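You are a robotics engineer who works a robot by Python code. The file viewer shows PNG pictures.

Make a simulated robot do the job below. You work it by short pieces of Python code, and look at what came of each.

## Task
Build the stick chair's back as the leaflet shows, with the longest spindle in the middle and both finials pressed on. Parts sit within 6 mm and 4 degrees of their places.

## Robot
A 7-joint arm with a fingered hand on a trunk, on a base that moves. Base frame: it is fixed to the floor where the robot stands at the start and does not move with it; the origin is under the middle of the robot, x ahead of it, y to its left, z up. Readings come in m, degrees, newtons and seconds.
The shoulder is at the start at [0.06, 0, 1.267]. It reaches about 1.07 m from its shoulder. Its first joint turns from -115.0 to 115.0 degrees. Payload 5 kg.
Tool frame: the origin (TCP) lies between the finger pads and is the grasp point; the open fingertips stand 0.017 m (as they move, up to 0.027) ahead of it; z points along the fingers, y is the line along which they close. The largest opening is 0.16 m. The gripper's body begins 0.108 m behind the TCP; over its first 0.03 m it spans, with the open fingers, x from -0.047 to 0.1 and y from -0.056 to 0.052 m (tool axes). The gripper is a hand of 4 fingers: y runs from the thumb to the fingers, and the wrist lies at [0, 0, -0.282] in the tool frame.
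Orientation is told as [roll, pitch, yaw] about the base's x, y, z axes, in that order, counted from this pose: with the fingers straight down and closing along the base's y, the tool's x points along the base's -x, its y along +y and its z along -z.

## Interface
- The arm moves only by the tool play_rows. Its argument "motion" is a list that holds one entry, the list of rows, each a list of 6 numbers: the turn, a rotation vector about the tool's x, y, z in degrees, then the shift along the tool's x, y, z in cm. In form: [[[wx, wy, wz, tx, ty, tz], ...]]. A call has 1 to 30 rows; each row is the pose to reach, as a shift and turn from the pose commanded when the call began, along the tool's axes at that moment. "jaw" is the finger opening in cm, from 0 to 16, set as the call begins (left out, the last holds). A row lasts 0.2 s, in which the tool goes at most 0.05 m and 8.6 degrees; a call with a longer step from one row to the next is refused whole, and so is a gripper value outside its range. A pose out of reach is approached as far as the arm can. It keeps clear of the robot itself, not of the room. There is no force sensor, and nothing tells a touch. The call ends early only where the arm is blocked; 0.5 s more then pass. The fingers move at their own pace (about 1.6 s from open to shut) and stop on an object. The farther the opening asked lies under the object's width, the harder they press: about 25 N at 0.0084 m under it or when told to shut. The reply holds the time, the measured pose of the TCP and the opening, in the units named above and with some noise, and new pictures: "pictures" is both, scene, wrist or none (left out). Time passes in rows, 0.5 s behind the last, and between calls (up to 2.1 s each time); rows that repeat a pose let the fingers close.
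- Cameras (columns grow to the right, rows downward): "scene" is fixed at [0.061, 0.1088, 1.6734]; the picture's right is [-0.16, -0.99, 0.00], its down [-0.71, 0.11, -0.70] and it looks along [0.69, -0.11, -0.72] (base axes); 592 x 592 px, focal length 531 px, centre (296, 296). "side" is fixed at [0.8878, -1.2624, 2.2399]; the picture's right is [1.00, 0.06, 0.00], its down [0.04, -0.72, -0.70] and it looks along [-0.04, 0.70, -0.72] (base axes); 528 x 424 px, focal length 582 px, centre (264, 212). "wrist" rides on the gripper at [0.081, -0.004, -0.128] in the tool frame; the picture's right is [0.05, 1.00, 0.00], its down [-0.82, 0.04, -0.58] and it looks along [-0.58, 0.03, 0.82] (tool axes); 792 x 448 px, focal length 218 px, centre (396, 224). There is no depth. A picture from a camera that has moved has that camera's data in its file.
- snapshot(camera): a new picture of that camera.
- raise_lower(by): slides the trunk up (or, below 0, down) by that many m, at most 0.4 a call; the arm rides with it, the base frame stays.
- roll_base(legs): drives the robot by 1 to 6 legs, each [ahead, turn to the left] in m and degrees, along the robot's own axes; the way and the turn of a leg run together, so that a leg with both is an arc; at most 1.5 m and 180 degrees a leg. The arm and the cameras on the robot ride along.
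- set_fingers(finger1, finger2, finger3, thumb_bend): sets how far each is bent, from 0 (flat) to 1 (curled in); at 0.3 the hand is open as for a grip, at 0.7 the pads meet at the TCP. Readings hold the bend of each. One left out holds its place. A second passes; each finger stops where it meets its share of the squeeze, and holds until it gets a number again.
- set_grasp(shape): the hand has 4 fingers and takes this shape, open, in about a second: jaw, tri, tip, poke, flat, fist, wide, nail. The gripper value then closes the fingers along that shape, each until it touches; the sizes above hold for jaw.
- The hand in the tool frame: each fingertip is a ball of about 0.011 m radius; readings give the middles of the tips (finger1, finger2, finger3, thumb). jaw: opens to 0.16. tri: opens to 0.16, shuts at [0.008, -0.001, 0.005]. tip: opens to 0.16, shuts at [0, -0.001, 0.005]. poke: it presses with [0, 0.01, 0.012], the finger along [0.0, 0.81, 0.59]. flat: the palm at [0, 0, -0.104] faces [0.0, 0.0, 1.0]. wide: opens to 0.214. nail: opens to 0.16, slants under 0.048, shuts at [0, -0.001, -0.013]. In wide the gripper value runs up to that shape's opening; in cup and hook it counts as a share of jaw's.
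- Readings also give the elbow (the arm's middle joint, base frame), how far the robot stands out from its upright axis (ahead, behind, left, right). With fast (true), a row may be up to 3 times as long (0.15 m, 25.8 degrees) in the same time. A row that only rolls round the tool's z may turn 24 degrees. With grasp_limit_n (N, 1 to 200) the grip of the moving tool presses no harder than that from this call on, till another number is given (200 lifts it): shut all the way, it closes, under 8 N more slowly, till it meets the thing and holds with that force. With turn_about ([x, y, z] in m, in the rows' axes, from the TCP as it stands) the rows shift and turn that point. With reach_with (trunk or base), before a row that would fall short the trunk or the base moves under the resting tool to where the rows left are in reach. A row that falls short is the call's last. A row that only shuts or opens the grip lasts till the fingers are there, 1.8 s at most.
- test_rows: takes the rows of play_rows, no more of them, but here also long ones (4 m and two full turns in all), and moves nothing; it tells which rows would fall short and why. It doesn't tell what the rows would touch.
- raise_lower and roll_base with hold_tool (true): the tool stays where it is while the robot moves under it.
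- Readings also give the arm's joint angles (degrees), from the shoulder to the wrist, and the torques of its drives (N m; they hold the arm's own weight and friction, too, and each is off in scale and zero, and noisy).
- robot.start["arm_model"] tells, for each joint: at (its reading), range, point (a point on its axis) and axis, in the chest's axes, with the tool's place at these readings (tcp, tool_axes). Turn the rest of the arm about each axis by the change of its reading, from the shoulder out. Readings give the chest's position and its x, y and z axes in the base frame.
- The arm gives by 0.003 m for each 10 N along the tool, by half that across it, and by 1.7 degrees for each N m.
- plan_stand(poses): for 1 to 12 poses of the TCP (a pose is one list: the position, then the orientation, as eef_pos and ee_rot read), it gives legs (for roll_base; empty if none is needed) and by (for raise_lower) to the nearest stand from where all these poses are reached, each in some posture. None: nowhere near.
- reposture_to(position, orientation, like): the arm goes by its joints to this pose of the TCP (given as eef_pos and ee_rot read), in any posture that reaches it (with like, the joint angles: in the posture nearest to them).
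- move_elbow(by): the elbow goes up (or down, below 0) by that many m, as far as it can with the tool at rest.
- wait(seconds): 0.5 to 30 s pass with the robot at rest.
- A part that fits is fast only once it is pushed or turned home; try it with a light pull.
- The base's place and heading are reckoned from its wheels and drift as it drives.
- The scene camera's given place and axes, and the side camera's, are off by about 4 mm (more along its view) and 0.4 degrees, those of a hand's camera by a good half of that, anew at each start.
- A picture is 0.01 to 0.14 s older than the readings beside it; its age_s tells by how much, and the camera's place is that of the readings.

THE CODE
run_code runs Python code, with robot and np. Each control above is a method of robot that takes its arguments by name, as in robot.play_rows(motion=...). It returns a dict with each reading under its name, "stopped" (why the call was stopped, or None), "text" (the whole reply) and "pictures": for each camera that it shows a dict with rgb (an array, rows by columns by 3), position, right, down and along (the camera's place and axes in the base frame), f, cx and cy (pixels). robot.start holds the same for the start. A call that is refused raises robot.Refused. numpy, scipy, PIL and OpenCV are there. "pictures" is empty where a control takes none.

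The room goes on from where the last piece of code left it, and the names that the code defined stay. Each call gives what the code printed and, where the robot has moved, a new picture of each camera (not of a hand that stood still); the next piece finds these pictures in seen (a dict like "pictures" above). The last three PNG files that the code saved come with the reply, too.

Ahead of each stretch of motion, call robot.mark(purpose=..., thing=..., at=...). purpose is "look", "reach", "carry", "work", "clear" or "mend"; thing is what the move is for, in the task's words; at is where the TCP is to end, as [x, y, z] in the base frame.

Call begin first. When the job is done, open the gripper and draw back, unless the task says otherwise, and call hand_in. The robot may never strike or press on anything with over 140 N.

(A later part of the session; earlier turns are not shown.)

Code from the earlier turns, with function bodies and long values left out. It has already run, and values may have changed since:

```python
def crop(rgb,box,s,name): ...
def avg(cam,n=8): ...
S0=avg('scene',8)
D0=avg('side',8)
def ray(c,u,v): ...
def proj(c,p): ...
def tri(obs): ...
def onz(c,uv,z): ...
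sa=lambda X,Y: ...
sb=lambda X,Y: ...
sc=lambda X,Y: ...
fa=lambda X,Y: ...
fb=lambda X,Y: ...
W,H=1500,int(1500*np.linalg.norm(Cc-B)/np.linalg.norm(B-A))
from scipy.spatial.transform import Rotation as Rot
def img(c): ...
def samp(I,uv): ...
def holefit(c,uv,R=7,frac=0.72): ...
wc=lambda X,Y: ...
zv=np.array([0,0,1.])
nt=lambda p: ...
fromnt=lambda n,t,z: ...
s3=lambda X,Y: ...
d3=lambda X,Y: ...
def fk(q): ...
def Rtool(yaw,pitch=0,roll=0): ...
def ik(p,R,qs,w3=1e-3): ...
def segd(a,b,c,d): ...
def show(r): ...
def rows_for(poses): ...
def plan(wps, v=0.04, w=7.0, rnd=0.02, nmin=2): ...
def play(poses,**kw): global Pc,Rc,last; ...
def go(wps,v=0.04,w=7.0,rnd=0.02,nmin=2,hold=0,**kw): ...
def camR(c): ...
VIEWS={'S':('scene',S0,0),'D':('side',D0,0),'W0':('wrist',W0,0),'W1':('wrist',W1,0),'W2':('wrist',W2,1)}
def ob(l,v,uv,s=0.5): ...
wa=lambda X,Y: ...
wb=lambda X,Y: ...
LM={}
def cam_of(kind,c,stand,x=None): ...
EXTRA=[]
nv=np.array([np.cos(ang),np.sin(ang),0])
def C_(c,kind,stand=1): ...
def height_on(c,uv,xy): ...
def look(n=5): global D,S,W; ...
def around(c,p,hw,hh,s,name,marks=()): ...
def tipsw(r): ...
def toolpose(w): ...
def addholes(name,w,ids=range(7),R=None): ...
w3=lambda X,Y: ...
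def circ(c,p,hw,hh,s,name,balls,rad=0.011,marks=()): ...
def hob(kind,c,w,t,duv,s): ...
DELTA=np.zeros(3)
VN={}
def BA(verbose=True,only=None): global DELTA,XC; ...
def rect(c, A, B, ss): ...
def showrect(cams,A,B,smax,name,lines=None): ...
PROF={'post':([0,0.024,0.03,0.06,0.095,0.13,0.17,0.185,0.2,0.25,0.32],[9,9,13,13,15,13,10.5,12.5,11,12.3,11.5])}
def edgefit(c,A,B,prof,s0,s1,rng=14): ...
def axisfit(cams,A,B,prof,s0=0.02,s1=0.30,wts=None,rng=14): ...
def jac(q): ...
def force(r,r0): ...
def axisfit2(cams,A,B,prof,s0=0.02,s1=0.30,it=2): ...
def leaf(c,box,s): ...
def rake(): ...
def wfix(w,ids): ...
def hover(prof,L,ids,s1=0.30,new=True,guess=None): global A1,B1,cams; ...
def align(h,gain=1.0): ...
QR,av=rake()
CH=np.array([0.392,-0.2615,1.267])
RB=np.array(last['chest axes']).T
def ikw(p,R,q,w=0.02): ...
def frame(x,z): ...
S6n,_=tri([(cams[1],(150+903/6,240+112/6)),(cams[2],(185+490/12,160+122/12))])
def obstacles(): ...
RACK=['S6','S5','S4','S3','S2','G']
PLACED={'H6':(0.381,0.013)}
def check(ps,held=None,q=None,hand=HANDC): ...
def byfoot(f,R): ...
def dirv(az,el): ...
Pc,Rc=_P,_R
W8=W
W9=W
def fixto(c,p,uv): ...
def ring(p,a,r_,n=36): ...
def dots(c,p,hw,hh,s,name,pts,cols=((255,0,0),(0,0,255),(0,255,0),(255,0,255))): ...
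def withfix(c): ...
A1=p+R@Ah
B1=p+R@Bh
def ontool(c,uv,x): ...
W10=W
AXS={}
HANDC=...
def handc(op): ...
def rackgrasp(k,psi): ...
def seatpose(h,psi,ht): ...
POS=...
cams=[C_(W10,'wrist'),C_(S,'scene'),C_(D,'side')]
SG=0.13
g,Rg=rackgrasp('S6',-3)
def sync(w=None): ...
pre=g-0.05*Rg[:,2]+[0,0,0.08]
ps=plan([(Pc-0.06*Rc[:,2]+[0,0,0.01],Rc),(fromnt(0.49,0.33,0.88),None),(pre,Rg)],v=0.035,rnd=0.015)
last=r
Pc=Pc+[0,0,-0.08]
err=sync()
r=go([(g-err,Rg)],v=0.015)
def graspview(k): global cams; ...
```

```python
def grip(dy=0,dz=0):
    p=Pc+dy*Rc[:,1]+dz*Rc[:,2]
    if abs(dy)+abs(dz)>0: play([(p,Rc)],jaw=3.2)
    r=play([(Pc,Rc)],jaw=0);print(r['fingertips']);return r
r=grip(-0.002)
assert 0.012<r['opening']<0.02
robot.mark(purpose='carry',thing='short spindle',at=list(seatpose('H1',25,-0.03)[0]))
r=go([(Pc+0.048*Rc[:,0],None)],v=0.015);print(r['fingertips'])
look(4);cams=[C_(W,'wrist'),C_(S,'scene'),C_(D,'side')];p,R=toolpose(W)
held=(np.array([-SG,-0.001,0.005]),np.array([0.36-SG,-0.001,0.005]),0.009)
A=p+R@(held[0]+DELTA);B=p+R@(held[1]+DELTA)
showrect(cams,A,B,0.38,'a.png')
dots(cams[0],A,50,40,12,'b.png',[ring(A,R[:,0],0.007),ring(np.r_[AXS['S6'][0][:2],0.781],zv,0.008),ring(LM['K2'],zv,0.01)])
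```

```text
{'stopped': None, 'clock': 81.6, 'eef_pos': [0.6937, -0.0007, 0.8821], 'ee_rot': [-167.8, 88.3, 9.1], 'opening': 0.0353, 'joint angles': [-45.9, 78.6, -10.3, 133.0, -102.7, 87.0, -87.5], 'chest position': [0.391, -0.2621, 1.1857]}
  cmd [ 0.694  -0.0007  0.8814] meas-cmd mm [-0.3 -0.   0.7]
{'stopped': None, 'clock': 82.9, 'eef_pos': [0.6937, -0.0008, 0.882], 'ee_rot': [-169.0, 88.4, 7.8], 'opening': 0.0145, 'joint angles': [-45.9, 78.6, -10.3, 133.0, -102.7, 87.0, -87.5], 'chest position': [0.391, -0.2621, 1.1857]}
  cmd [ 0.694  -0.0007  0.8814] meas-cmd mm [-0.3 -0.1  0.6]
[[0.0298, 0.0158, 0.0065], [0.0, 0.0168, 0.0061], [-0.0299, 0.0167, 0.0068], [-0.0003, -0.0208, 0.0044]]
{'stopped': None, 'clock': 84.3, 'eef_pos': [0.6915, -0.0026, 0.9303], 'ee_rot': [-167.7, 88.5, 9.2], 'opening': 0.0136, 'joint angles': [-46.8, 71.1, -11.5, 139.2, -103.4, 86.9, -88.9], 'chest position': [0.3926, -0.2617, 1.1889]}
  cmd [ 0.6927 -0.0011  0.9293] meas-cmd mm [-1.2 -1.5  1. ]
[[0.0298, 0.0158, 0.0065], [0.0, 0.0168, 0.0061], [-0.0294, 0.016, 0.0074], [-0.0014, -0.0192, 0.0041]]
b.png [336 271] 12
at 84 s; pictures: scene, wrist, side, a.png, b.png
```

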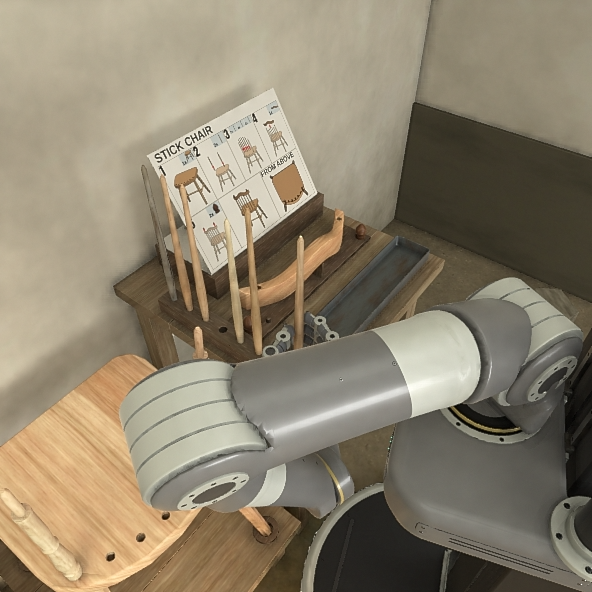

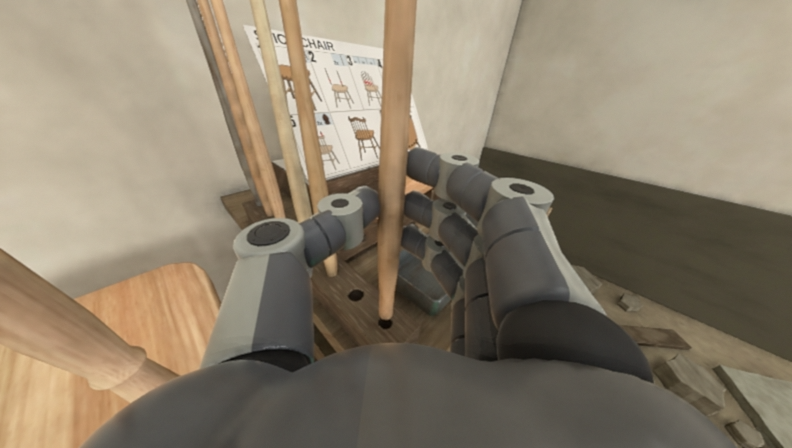

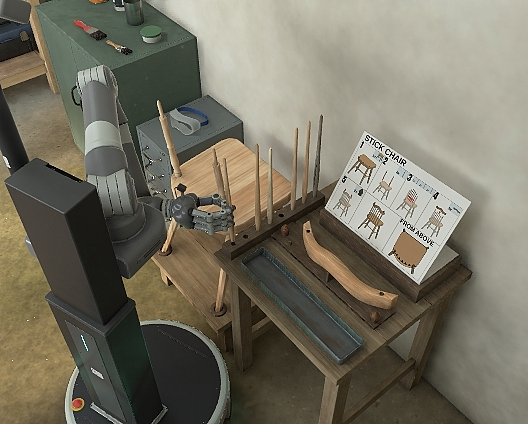

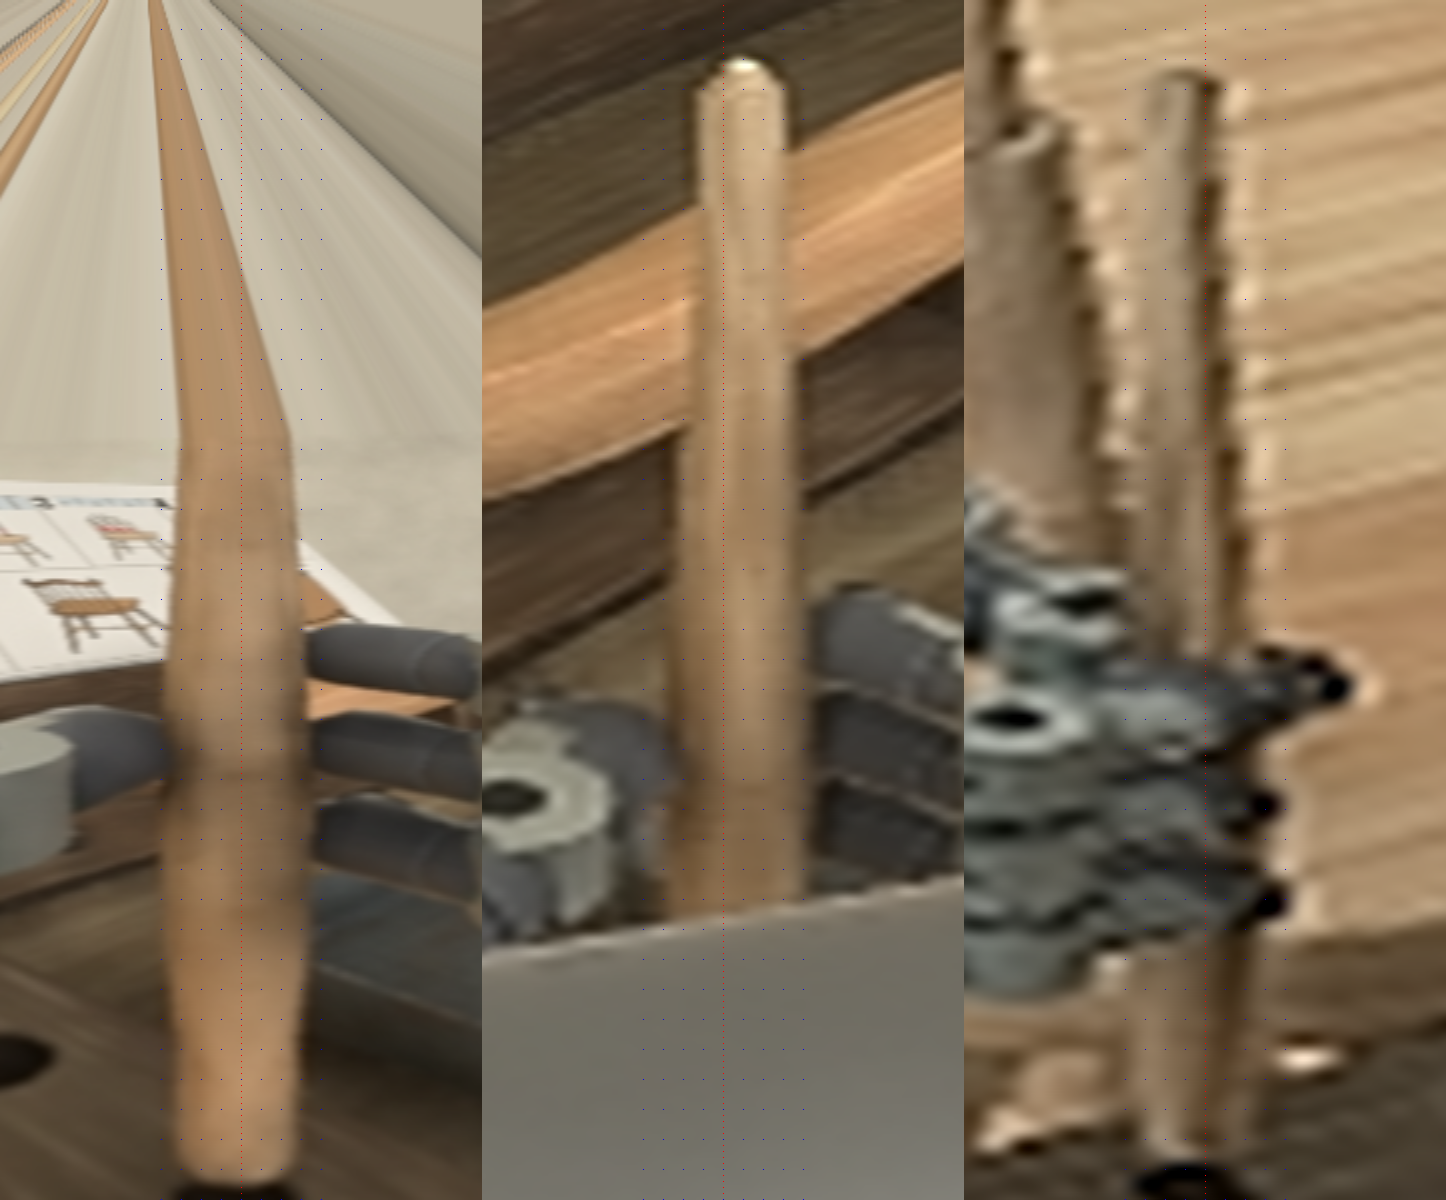

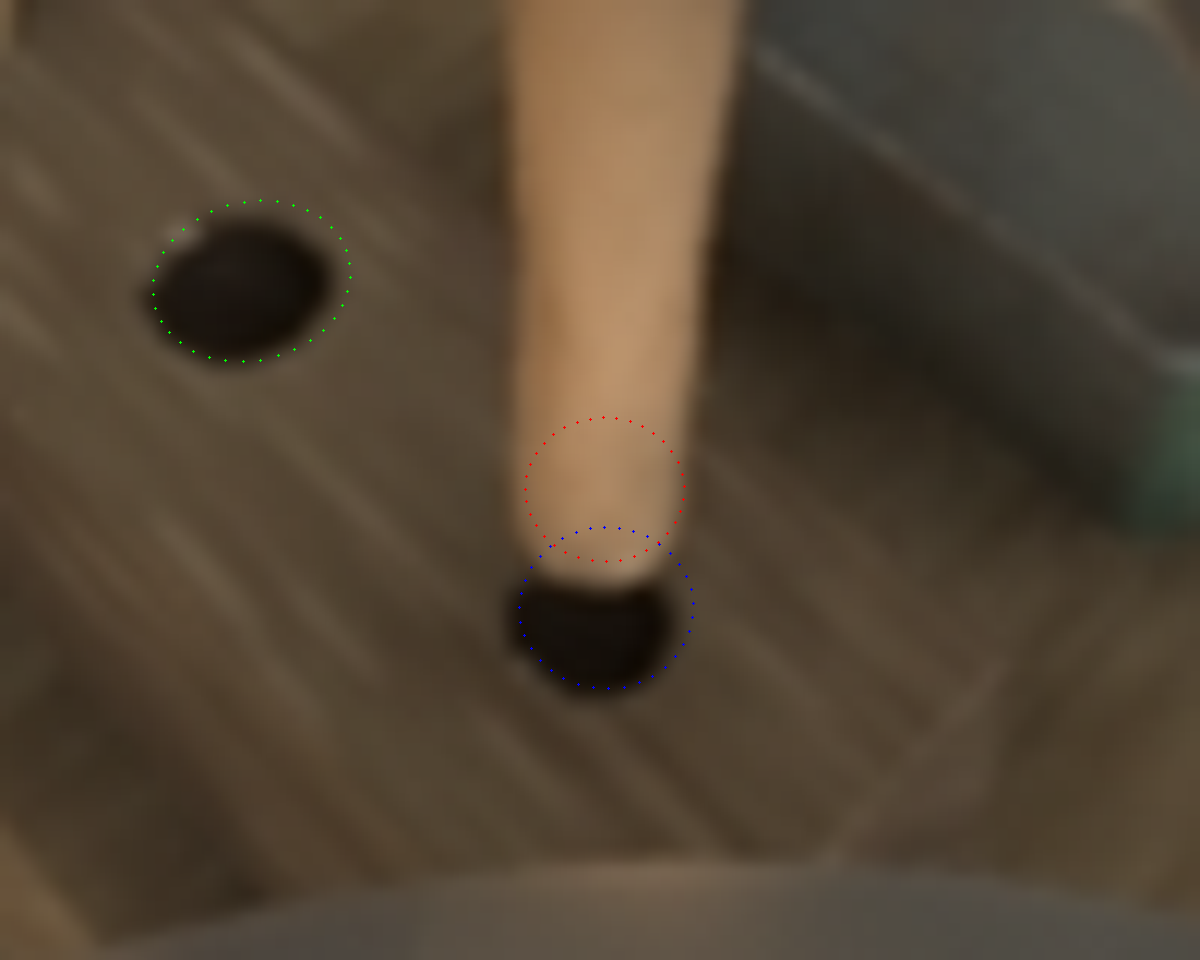

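```python
held=(np.array([-SG-0.001,-0.0015,0.0035]),np.array([0.36-SG,-0.0005,0.002]),0.009)
RACK.remove('S6')
def seatpose(h,psi,ht,err=np.zeros(3)):
    ah=held[1]-held[0];ah/=np.linalg.norm(ah);R0=frame(av,dirv(psi,0));w=np.cross(R0@ah,av);R=Rot.from_rotvec(w).as_matrix()@R0
    return LM[h]+ht*av-R@held[0]-err,R
err=sync(W);H=LM['H1'];p,R=seatpose('H1',25,0.010,err)
ps=plan([(fromnt(0.50,0.42,0.925),None),(fromnt(0.505,0.29,0.86),frame(av,dirv(15,0))),(p-0.03*R[:,2]+0.012*av,R),(p,R)],v=0.03,rnd=0.012)
check(ps,held,hand=handc(0.014));print(robot.test_rows(motion=[rows_for(ps)])['text'])
```

```text
hand - cmd mm (n,t,z) [-0.9  1.  -0.7] deg [-0.27  0.08  0.01]
n 12 q [ -62.   87.  -12.  112. -113.   96. -100.] zmin 0.683 {('hand', 'H0'): (np.float64(0.022), 11), ('held', 'H0'): (np.float64(0.038), 11)}
every row is in reach
fingertips at the last pose, as now bent (base frame): [[0.593, 0.192, 0.844], [0.595, 0.193, 0.814], [0.597, 0.196, 0.784], [0.578, 0.225, 0.815]]
at 84 s; pictures: scene, wrist, side
```

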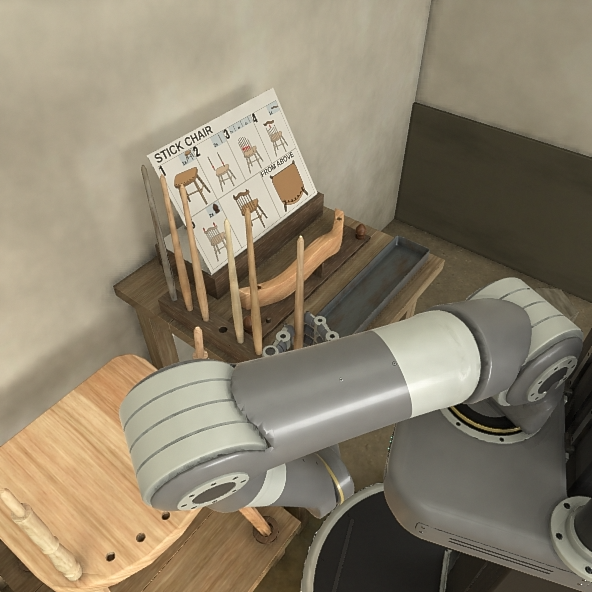

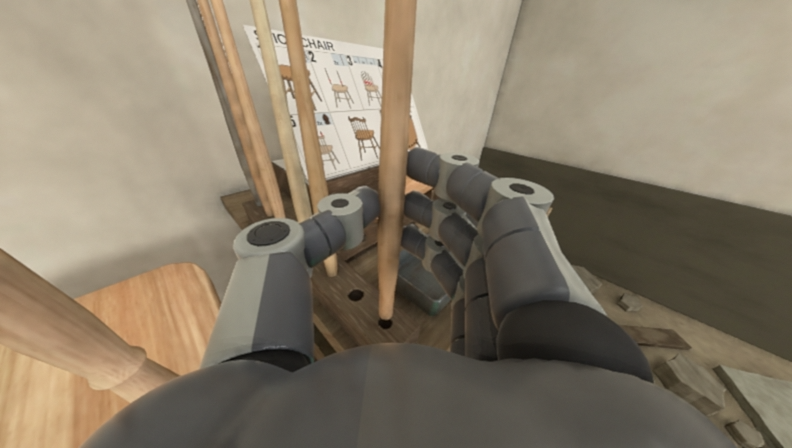

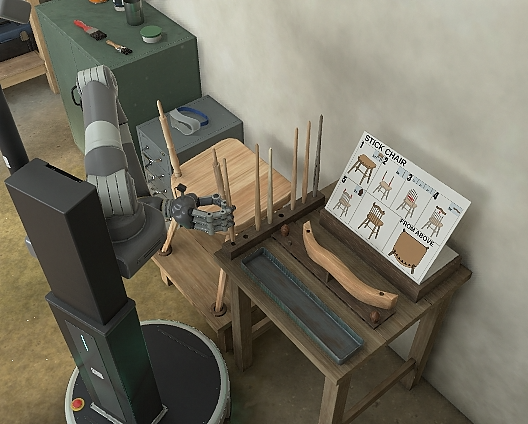

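```python
r0=play(ps);print(r0['fingertips'])
def hview(n=4,rr=0.0085):
    global cams,A1,B1,pW,RW
    look(n);cams=[C_(W,'wrist'),C_(S,'scene'),C_(D,'side')];pW,RW=toolpose(W)
    A1=pW+RW@(held[0]+DELTA);B1=pW+RW@(held[1]+DELTA);a=(B1-A1)/np.linalg.norm(B1-A1);L=np.linalg.norm(B1-A1)
    for j,(c,s) in enumerate(zip(cams,[(0.01,0.22),(0.22,L-0.02),(0.2,L-0.02)])):
        x=edgefit(c,A1,B1,PROF['sp'],*s,rng=5);print(j,'tip %.1f top %.1f'%(x[0]*1e3,x[1]*1e3),(RW.T@x[2]).round(2),round(x[3],2))
    d=A1-H;print('model tip off (tool) mm',(1000*RW.T@(d-av*d[2]/av[2])).round(1),'h',round(d[2]*1e3,1),'lean',np.degrees(np.arctan(nt(a)[:2]/a[2])).round(2))
    rg=[np.concatenate([ring(LM[f'H{i}'],zv,rr) for i in range(1,6)]),ring(A1,a,0.006)]
    showrect(cams,A1,B1,L+0.02,'a.png');dots(cams[0],H+[0,0,0.01],36,28,16,'b.png',rg);dots(cams[2],H+[0,0,0.01],18,16,28,'c.png',rg)
hview()
```

```text
{'stopped': None, 'clock': 87.2, 'eef_pos': [0.5823, 0.2051, 0.8151], 'ee_rot': [-164.4, 85.3, 40.5], 'opening': 0.0136, 'joint angles': [-63.1, 86.7, -13.5, 112.8, -111.8, 93.8, -99.7], 'chest position': [0.3908, -0.2616, 1.1827]}
  cmd [0.5836 0.2066 0.8133] meas-cmd mm [-1.3 -1.5  1.8]
[[0.0298, 0.0158, 0.0065], [0.0, 0.0168, 0.0061], [-0.0294, 0.016, 0.0074], [0.0002, -0.019, 0.0031]]
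0 tip 0.2 top -1.5 [-0.    1.   -0.02] 0.64
1 tip -0.2 top -0.8 [-0.    0.95 -0.31] 0.63
2 tip 5.0 top 0.2 [0.   0.14 0.99] 0.5
model tip off (tool) mm [ 0.2  2.2 -1.4] h 11.8 lean [-5.05 -0.25]
b.png [347 284] 16
c.png [194 199] 28
at 87 s; pictures: scene, wrist, side, a.png, b.png, c.png
```

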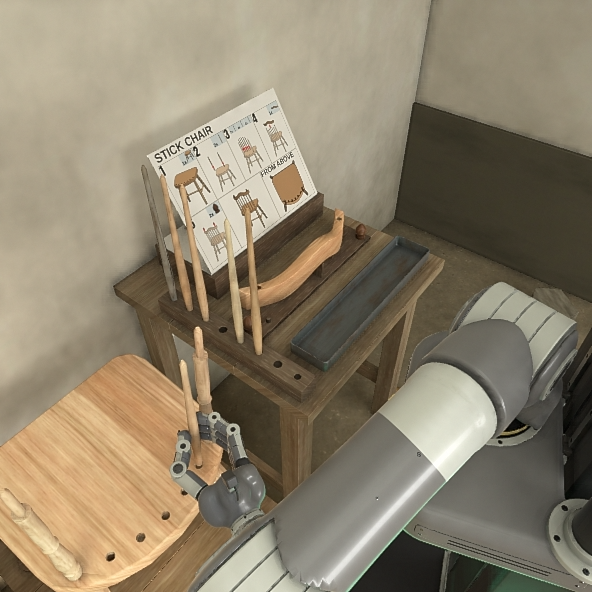

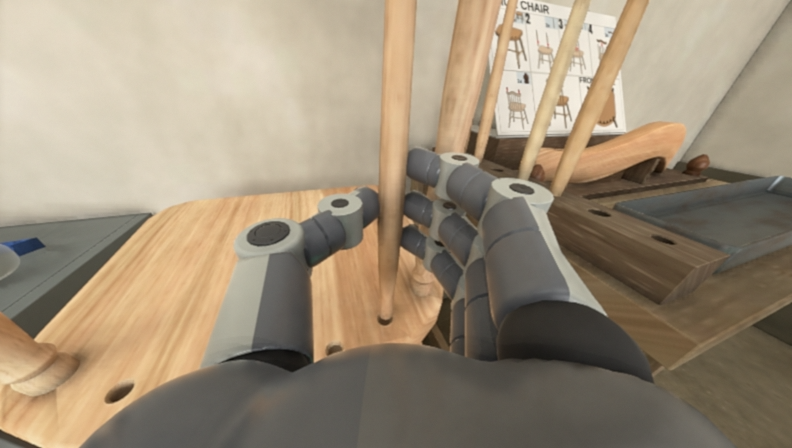

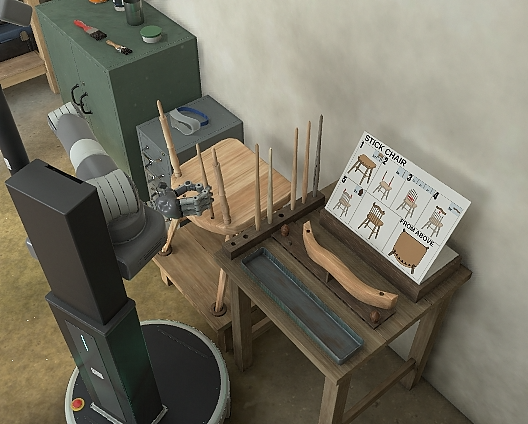

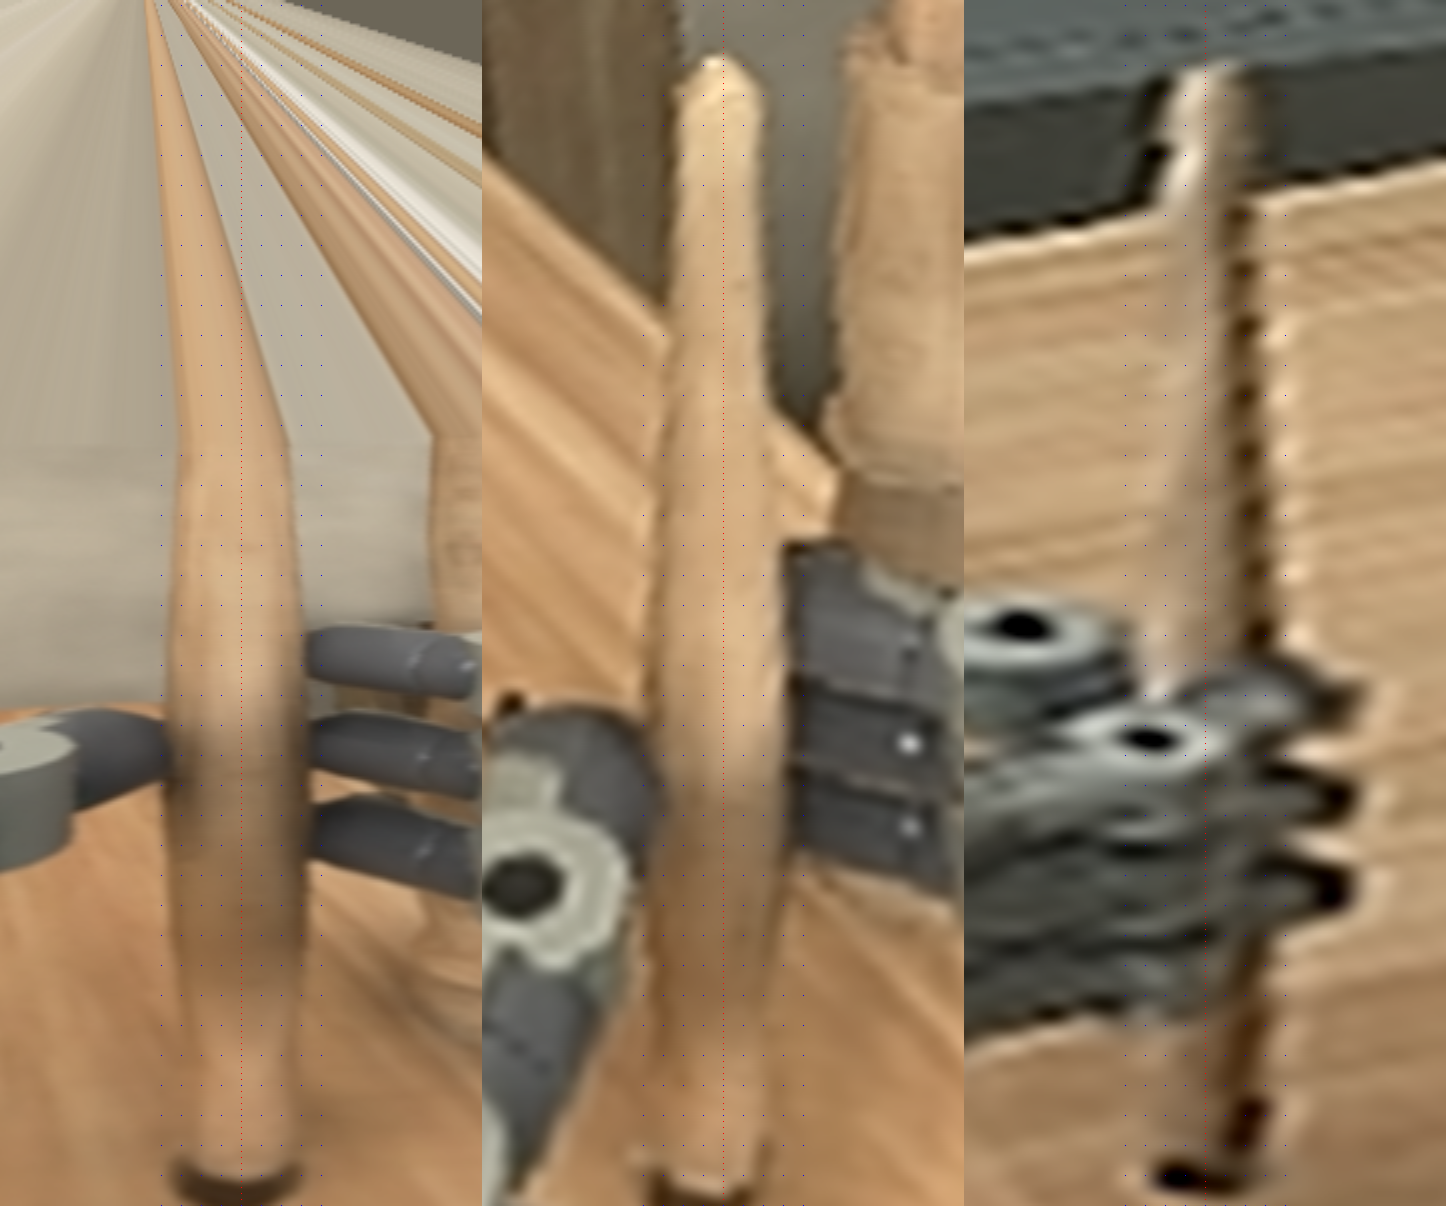

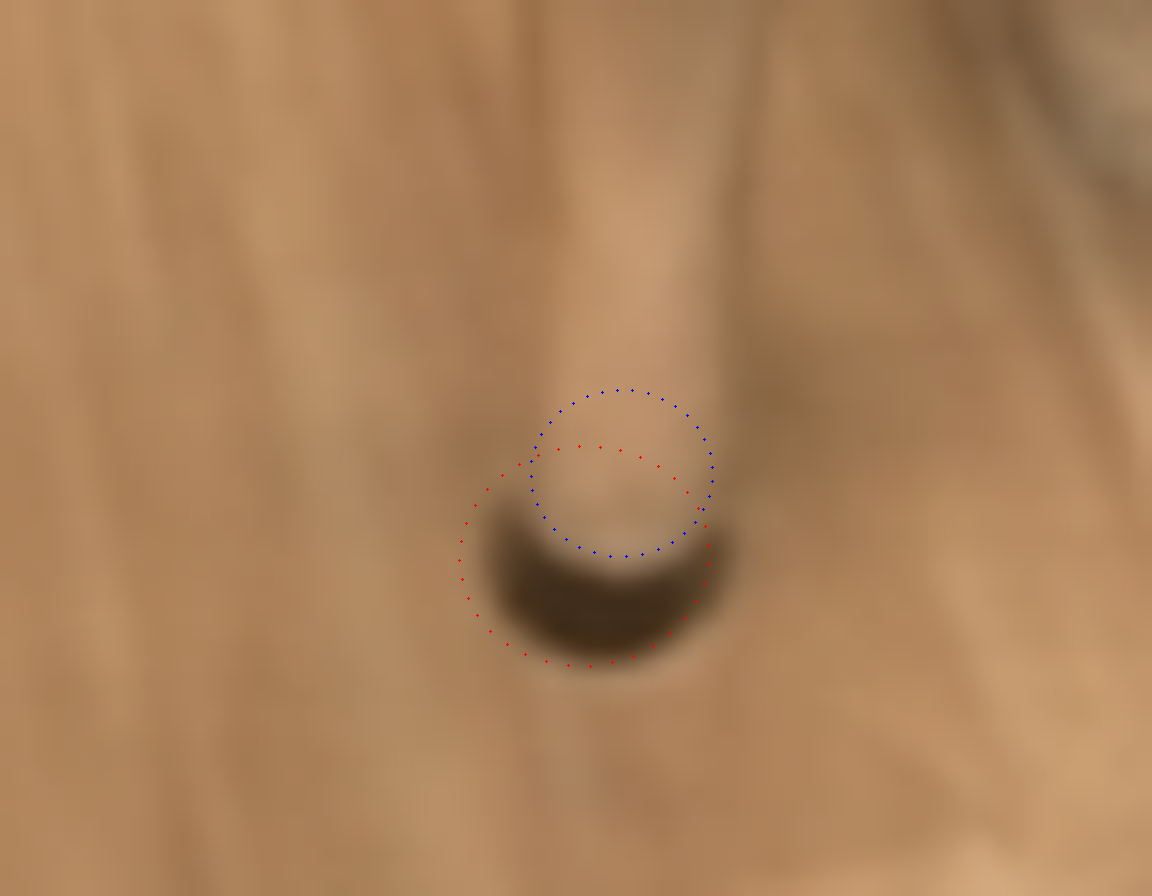

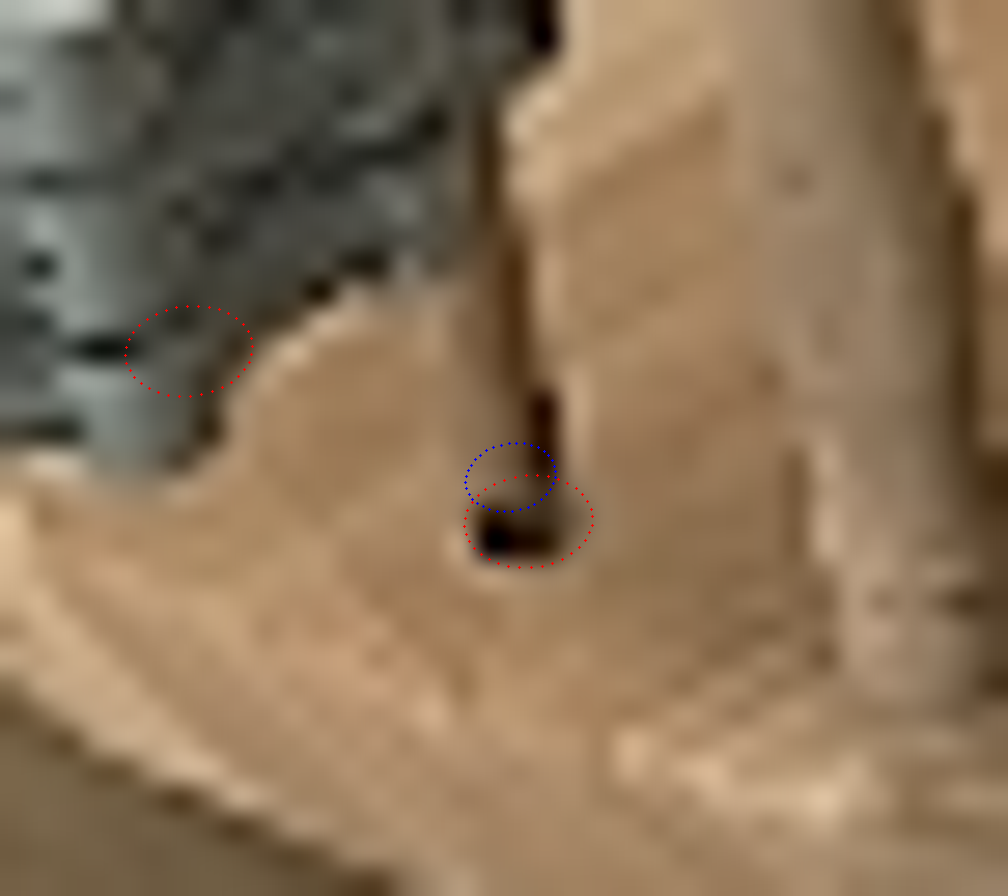

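```python
def enter(dy,dz,h,depth=0.005):
    p=Pc+dy*Rc[:,1]+dz*Rc[:,2];zs=[min(0.004,h*0.4),h-0.003,h,h+0.0025,h+depth]
    r=play([(p-z*av,Rc) for z in zs]);print(force(r,r0),r['fingertips']);return r
enter(-0.0007,0.0017,0.0118)
hview(3)
```

```text
{'stopped': None, 'clock': 88.4, 'eef_pos': [0.5844, 0.2087, 0.7988], 'ee_rot': [-164.3, 85.2, 40.7], 'opening': 0.0136, 'joint angles': [-62.7, 89.1, -13.6, 110.1, -111.4, 93.6, -99.8], 'chest position': [0.3908, -0.2614, 1.1828]}
  cmd [0.5859 0.2089 0.7967] meas-cmd mm [-1.5 -0.2  2.1]
(array([-0.2,  0.5, -0.5]), array([ 0.1, -0.1,  0. , -0.1,  0.2, -0. , -0. ])) [[0.0298, 0.0158, 0.0065], [0.0, 0.0168, 0.0061], [-0.0294, 0.016, 0.0074], [0.0002, -0.019, 0.0031]]
0 tip 0.2 top -1.5 [-0.    1.   -0.02] 0.64
1 tip 2.0 top 1.5 [-0.    0.95 -0.3 ] 0.58
2 tip 1.8 top 1.0 [0.   0.15 0.99] 0.52
model tip off (tool) mm [-0.  -1.5  0.1] h -5.6 lean [-4.98 -0.14]
b.png [351 276] 16
c.png [194 199] 28
at 88 s; pictures: scene, wrist, side, a.png, b.png, c.png
```

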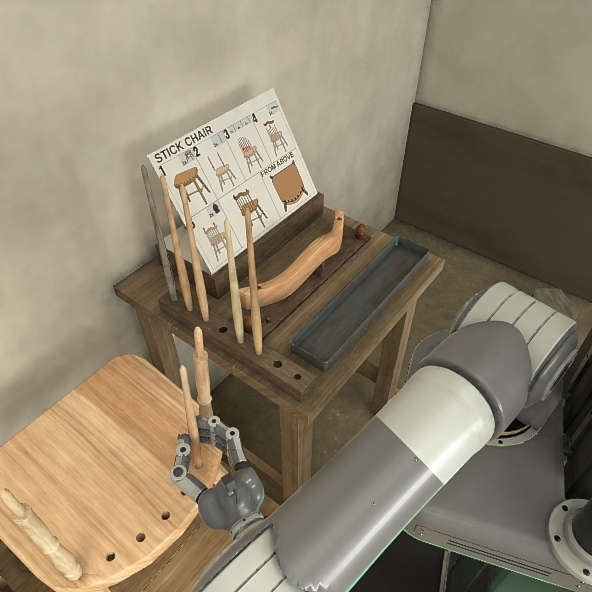

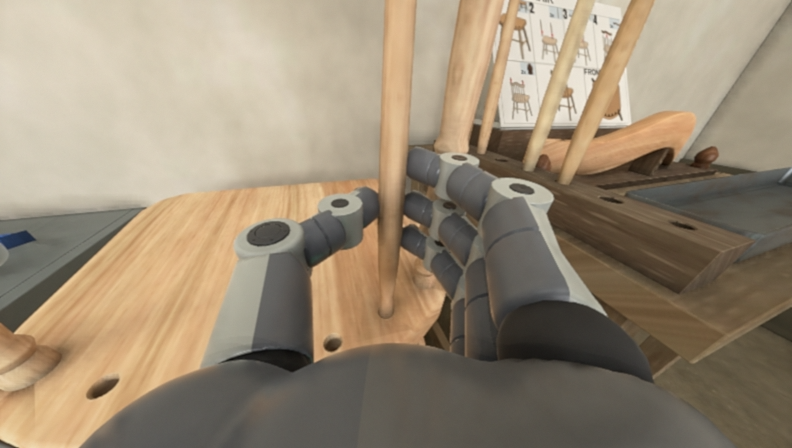

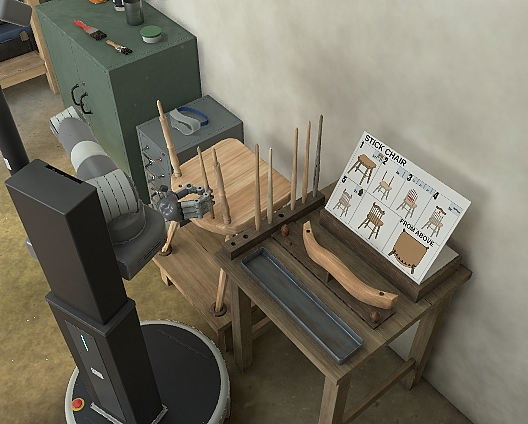

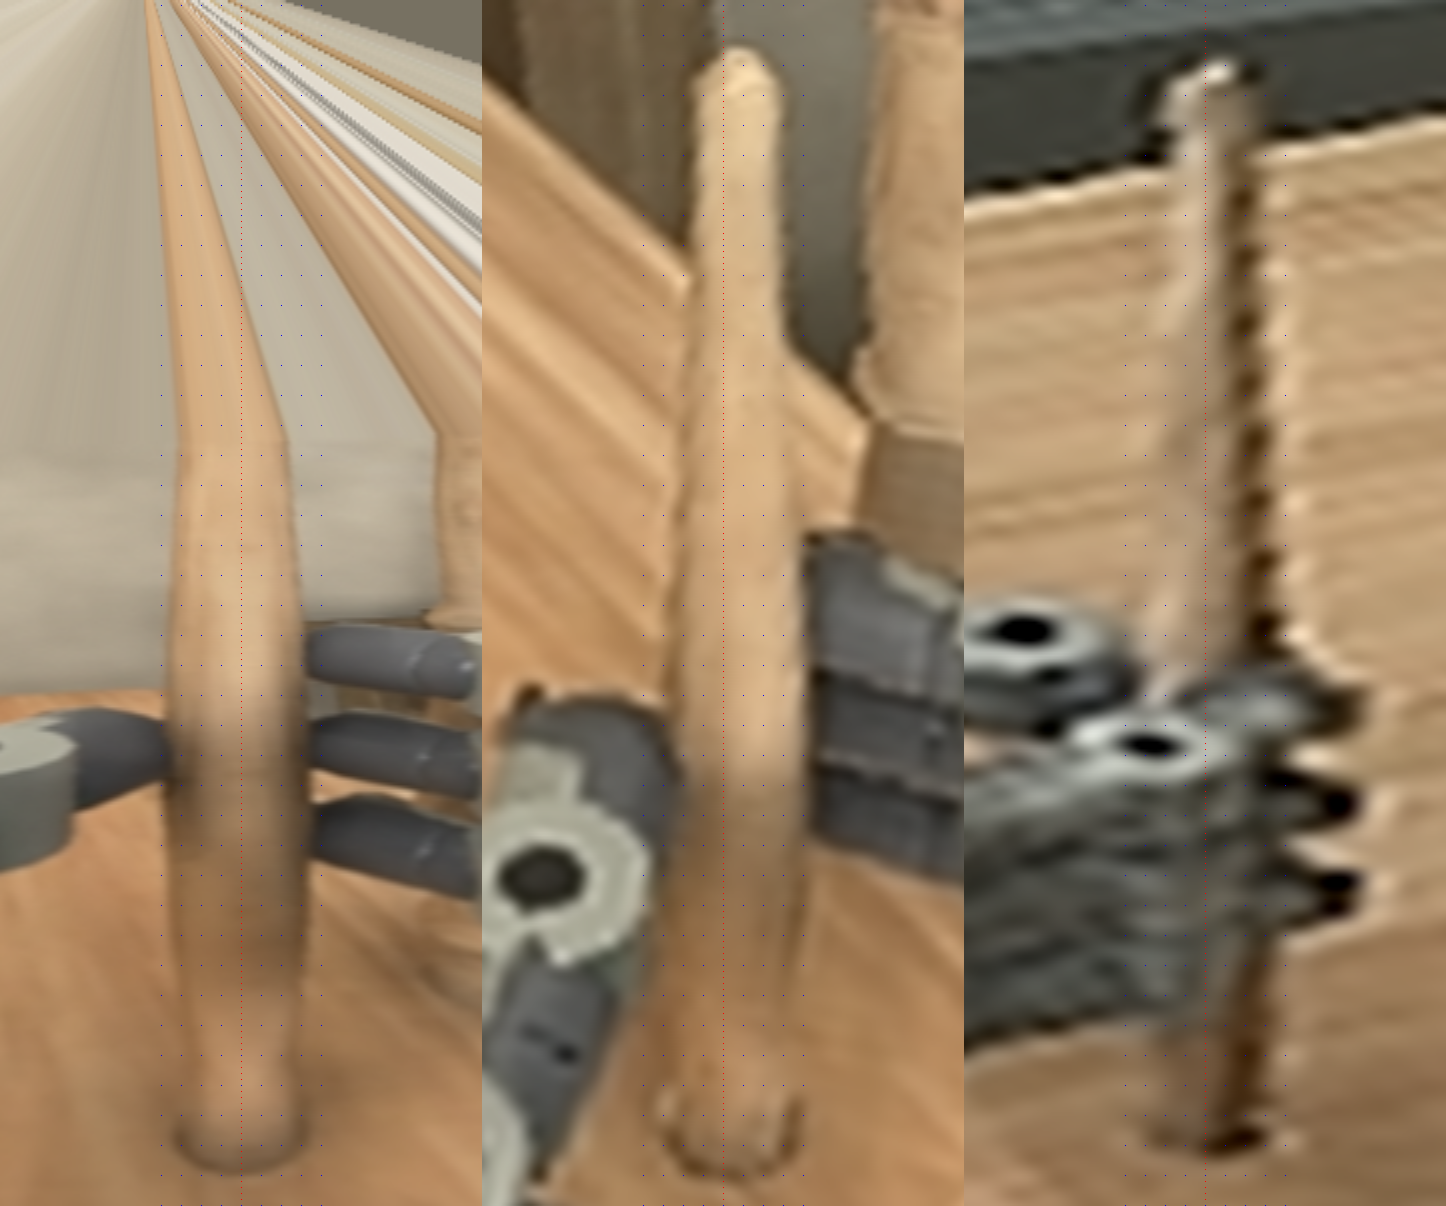

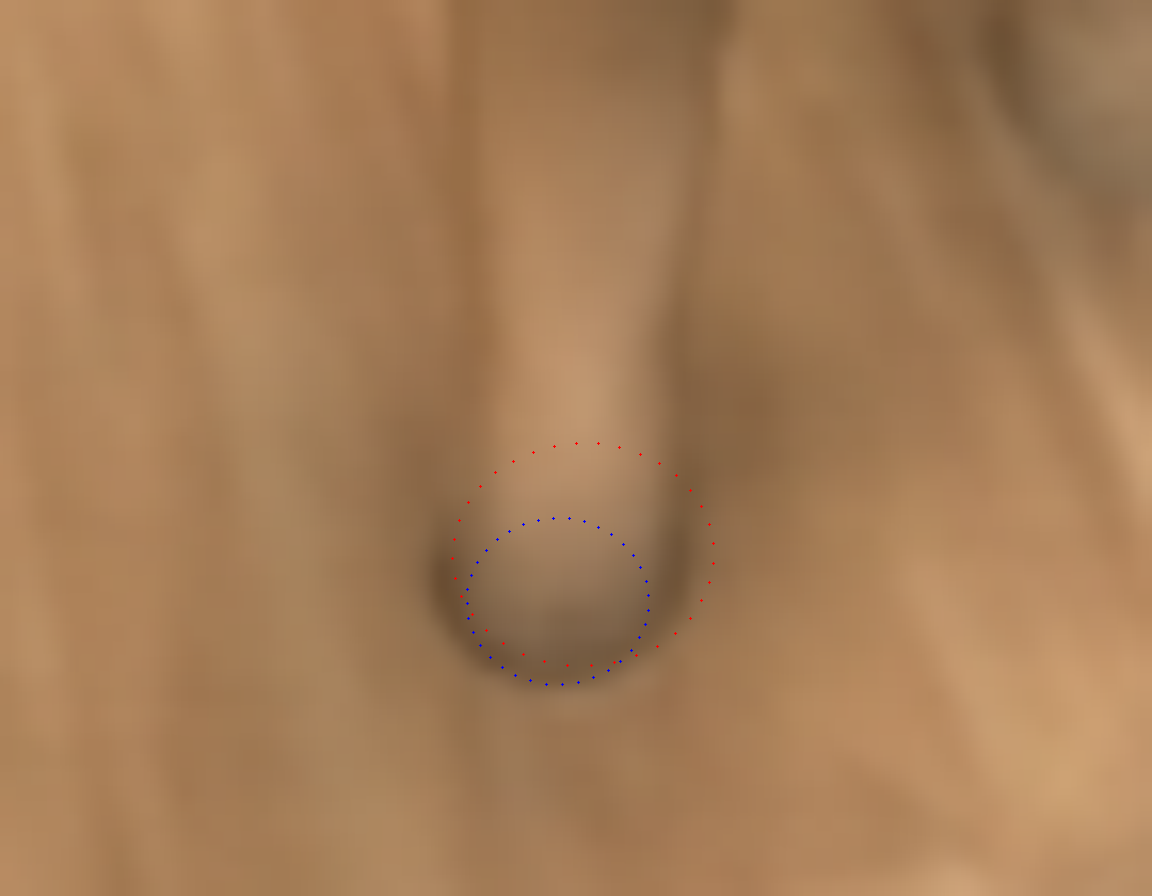

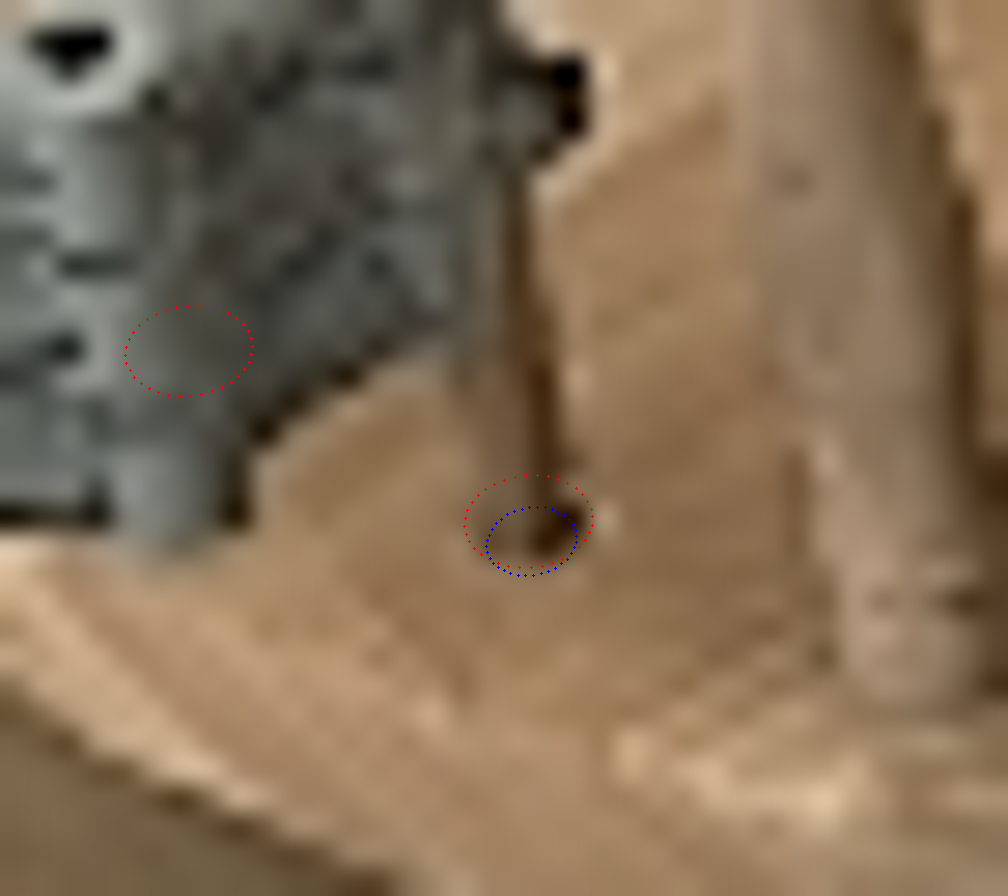

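```python
def seat_release(h,L,name,more=0.020,op=3.0):
    r=play([(Pc-z*av,Rc) for z in np.array([0.2,0.5,0.8,1])*more]);F=force(r,r0);print(F)
    assert F[0][2]<8 and r['opening']>0.011
    robot.mark(purpose='clear',thing=name,at=list(Pc-0.06*Rc[:,2]))
    play([(Pc,Rc)],jaw=op);PLACED[h]=(L-0.03,0.008)
seat_release('H1',0.36,'short spindle')
ERR=-0.0012*nv
g,Rg=rackgrasp('S5',15);g=g-ERR
ps=plan([(Pc-0.06*Rc[:,2]+[0,0,0.01],Rc),(fromnt(0.49,0.33,0.86),frame(zv,dirv(15,0))),(g-0.08*Rg[:,2],Rg),(g,Rg)],v=0.035,rnd=0.012)
check(ps,hand=handc(0.04));t=robot.test_rows(motion=[rows_for(ps)])['text'];print(t)
assert t.startswith('every')
robot.mark(purpose='reach',thing='longest spindle',at=list(g))
r=play(ps,jaw=4)
graspview('S5')
```

```text
{'stopped': None, 'clock': 89.6, 'eef_pos': [0.5859, 0.2097, 0.7767], 'ee_rot': [-164.6, 85.3, 40.3], 'opening': 0.0136, 'joint angles': [-62.5, 92.2, -13.5, 106.6, -110.8, 93.7, -100.3], 'chest position': [0.3908, -0.2615, 1.1828]}
  cmd [0.5872 0.2101 0.7768] meas-cmd mm [-1.3 -0.4 -0.1]
(array([ 1.2,  0.3, -1. ]), array([ 0.3, -0.4,  0.2,  0.2, -0.1, -0.2,  0. ]))
{'stopped': None, 'clock': 90.8, 'eef_pos': [0.5859, 0.2098, 0.7768], 'ee_rot': [-164.1, 85.3, 40.9], 'opening': 0.0295, 'joint angles': [-62.5, 92.2, -13.5, 106.6, -110.9, 93.7, -100.3], 'chest position': [0.3908, -0.2615, 1.1828]}
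  cmd [0.5872 0.2101 0.7768] meas-cmd mm [-1.3 -0.3  0. ]
n 13 q [ -44.   84.  -23.  134. -130.   86.  -74.] zmin 9 {('hand', 'H0'): (np.float64(0.023), 0), ('hand', 'H1'): (np.float64(0.011), 0), ('hand', 'S5'): (np.float64(0.01), 12), ('hand', 'S4'): (np.float64(0.024), 12)}
every row is in reach
fingertips at the last pose, as now bent (base frame): [[0.786, 0.045, 0.912], [0.785, 0.046, 0.882], [0.784, 0.045, 0.852], [0.768, 0.096, 0.882]]
{'stopped': None, 'clock': 93.9, 'eef_pos': [0.7719, 0.0682, 0.8814], 'ee_rot': [-20.9, 89.5, 174.4], 'opening': 0.039, 'joint angles': [-46.6, 83.2, -24.9, 136.2, -129.7, 83.2, -72.4], 'chest position': [0.3916, -0.2613, 1.1753]}
  cmd [0.7728 0.0684 0.881 ] meas-cmd mm [-0.9 -0.2  0.4]
axis in hand [ 1.3 -1.2  4.9]
0 -1.2 -1.8 [-0.    1.   -0.01] 0.64
1 -0.2 0.2 [-0.    0.95 -0.3 ] 0.65
2 1.0 -0.5 [-0.    0.18  0.98] 0.64
None origin 285 57 scale 3
None origin 208 272 scale 7
None origin 226 179 scale 14
at 94 s; pictures: scene, wrist, side, a.png, b.png, c.png
```

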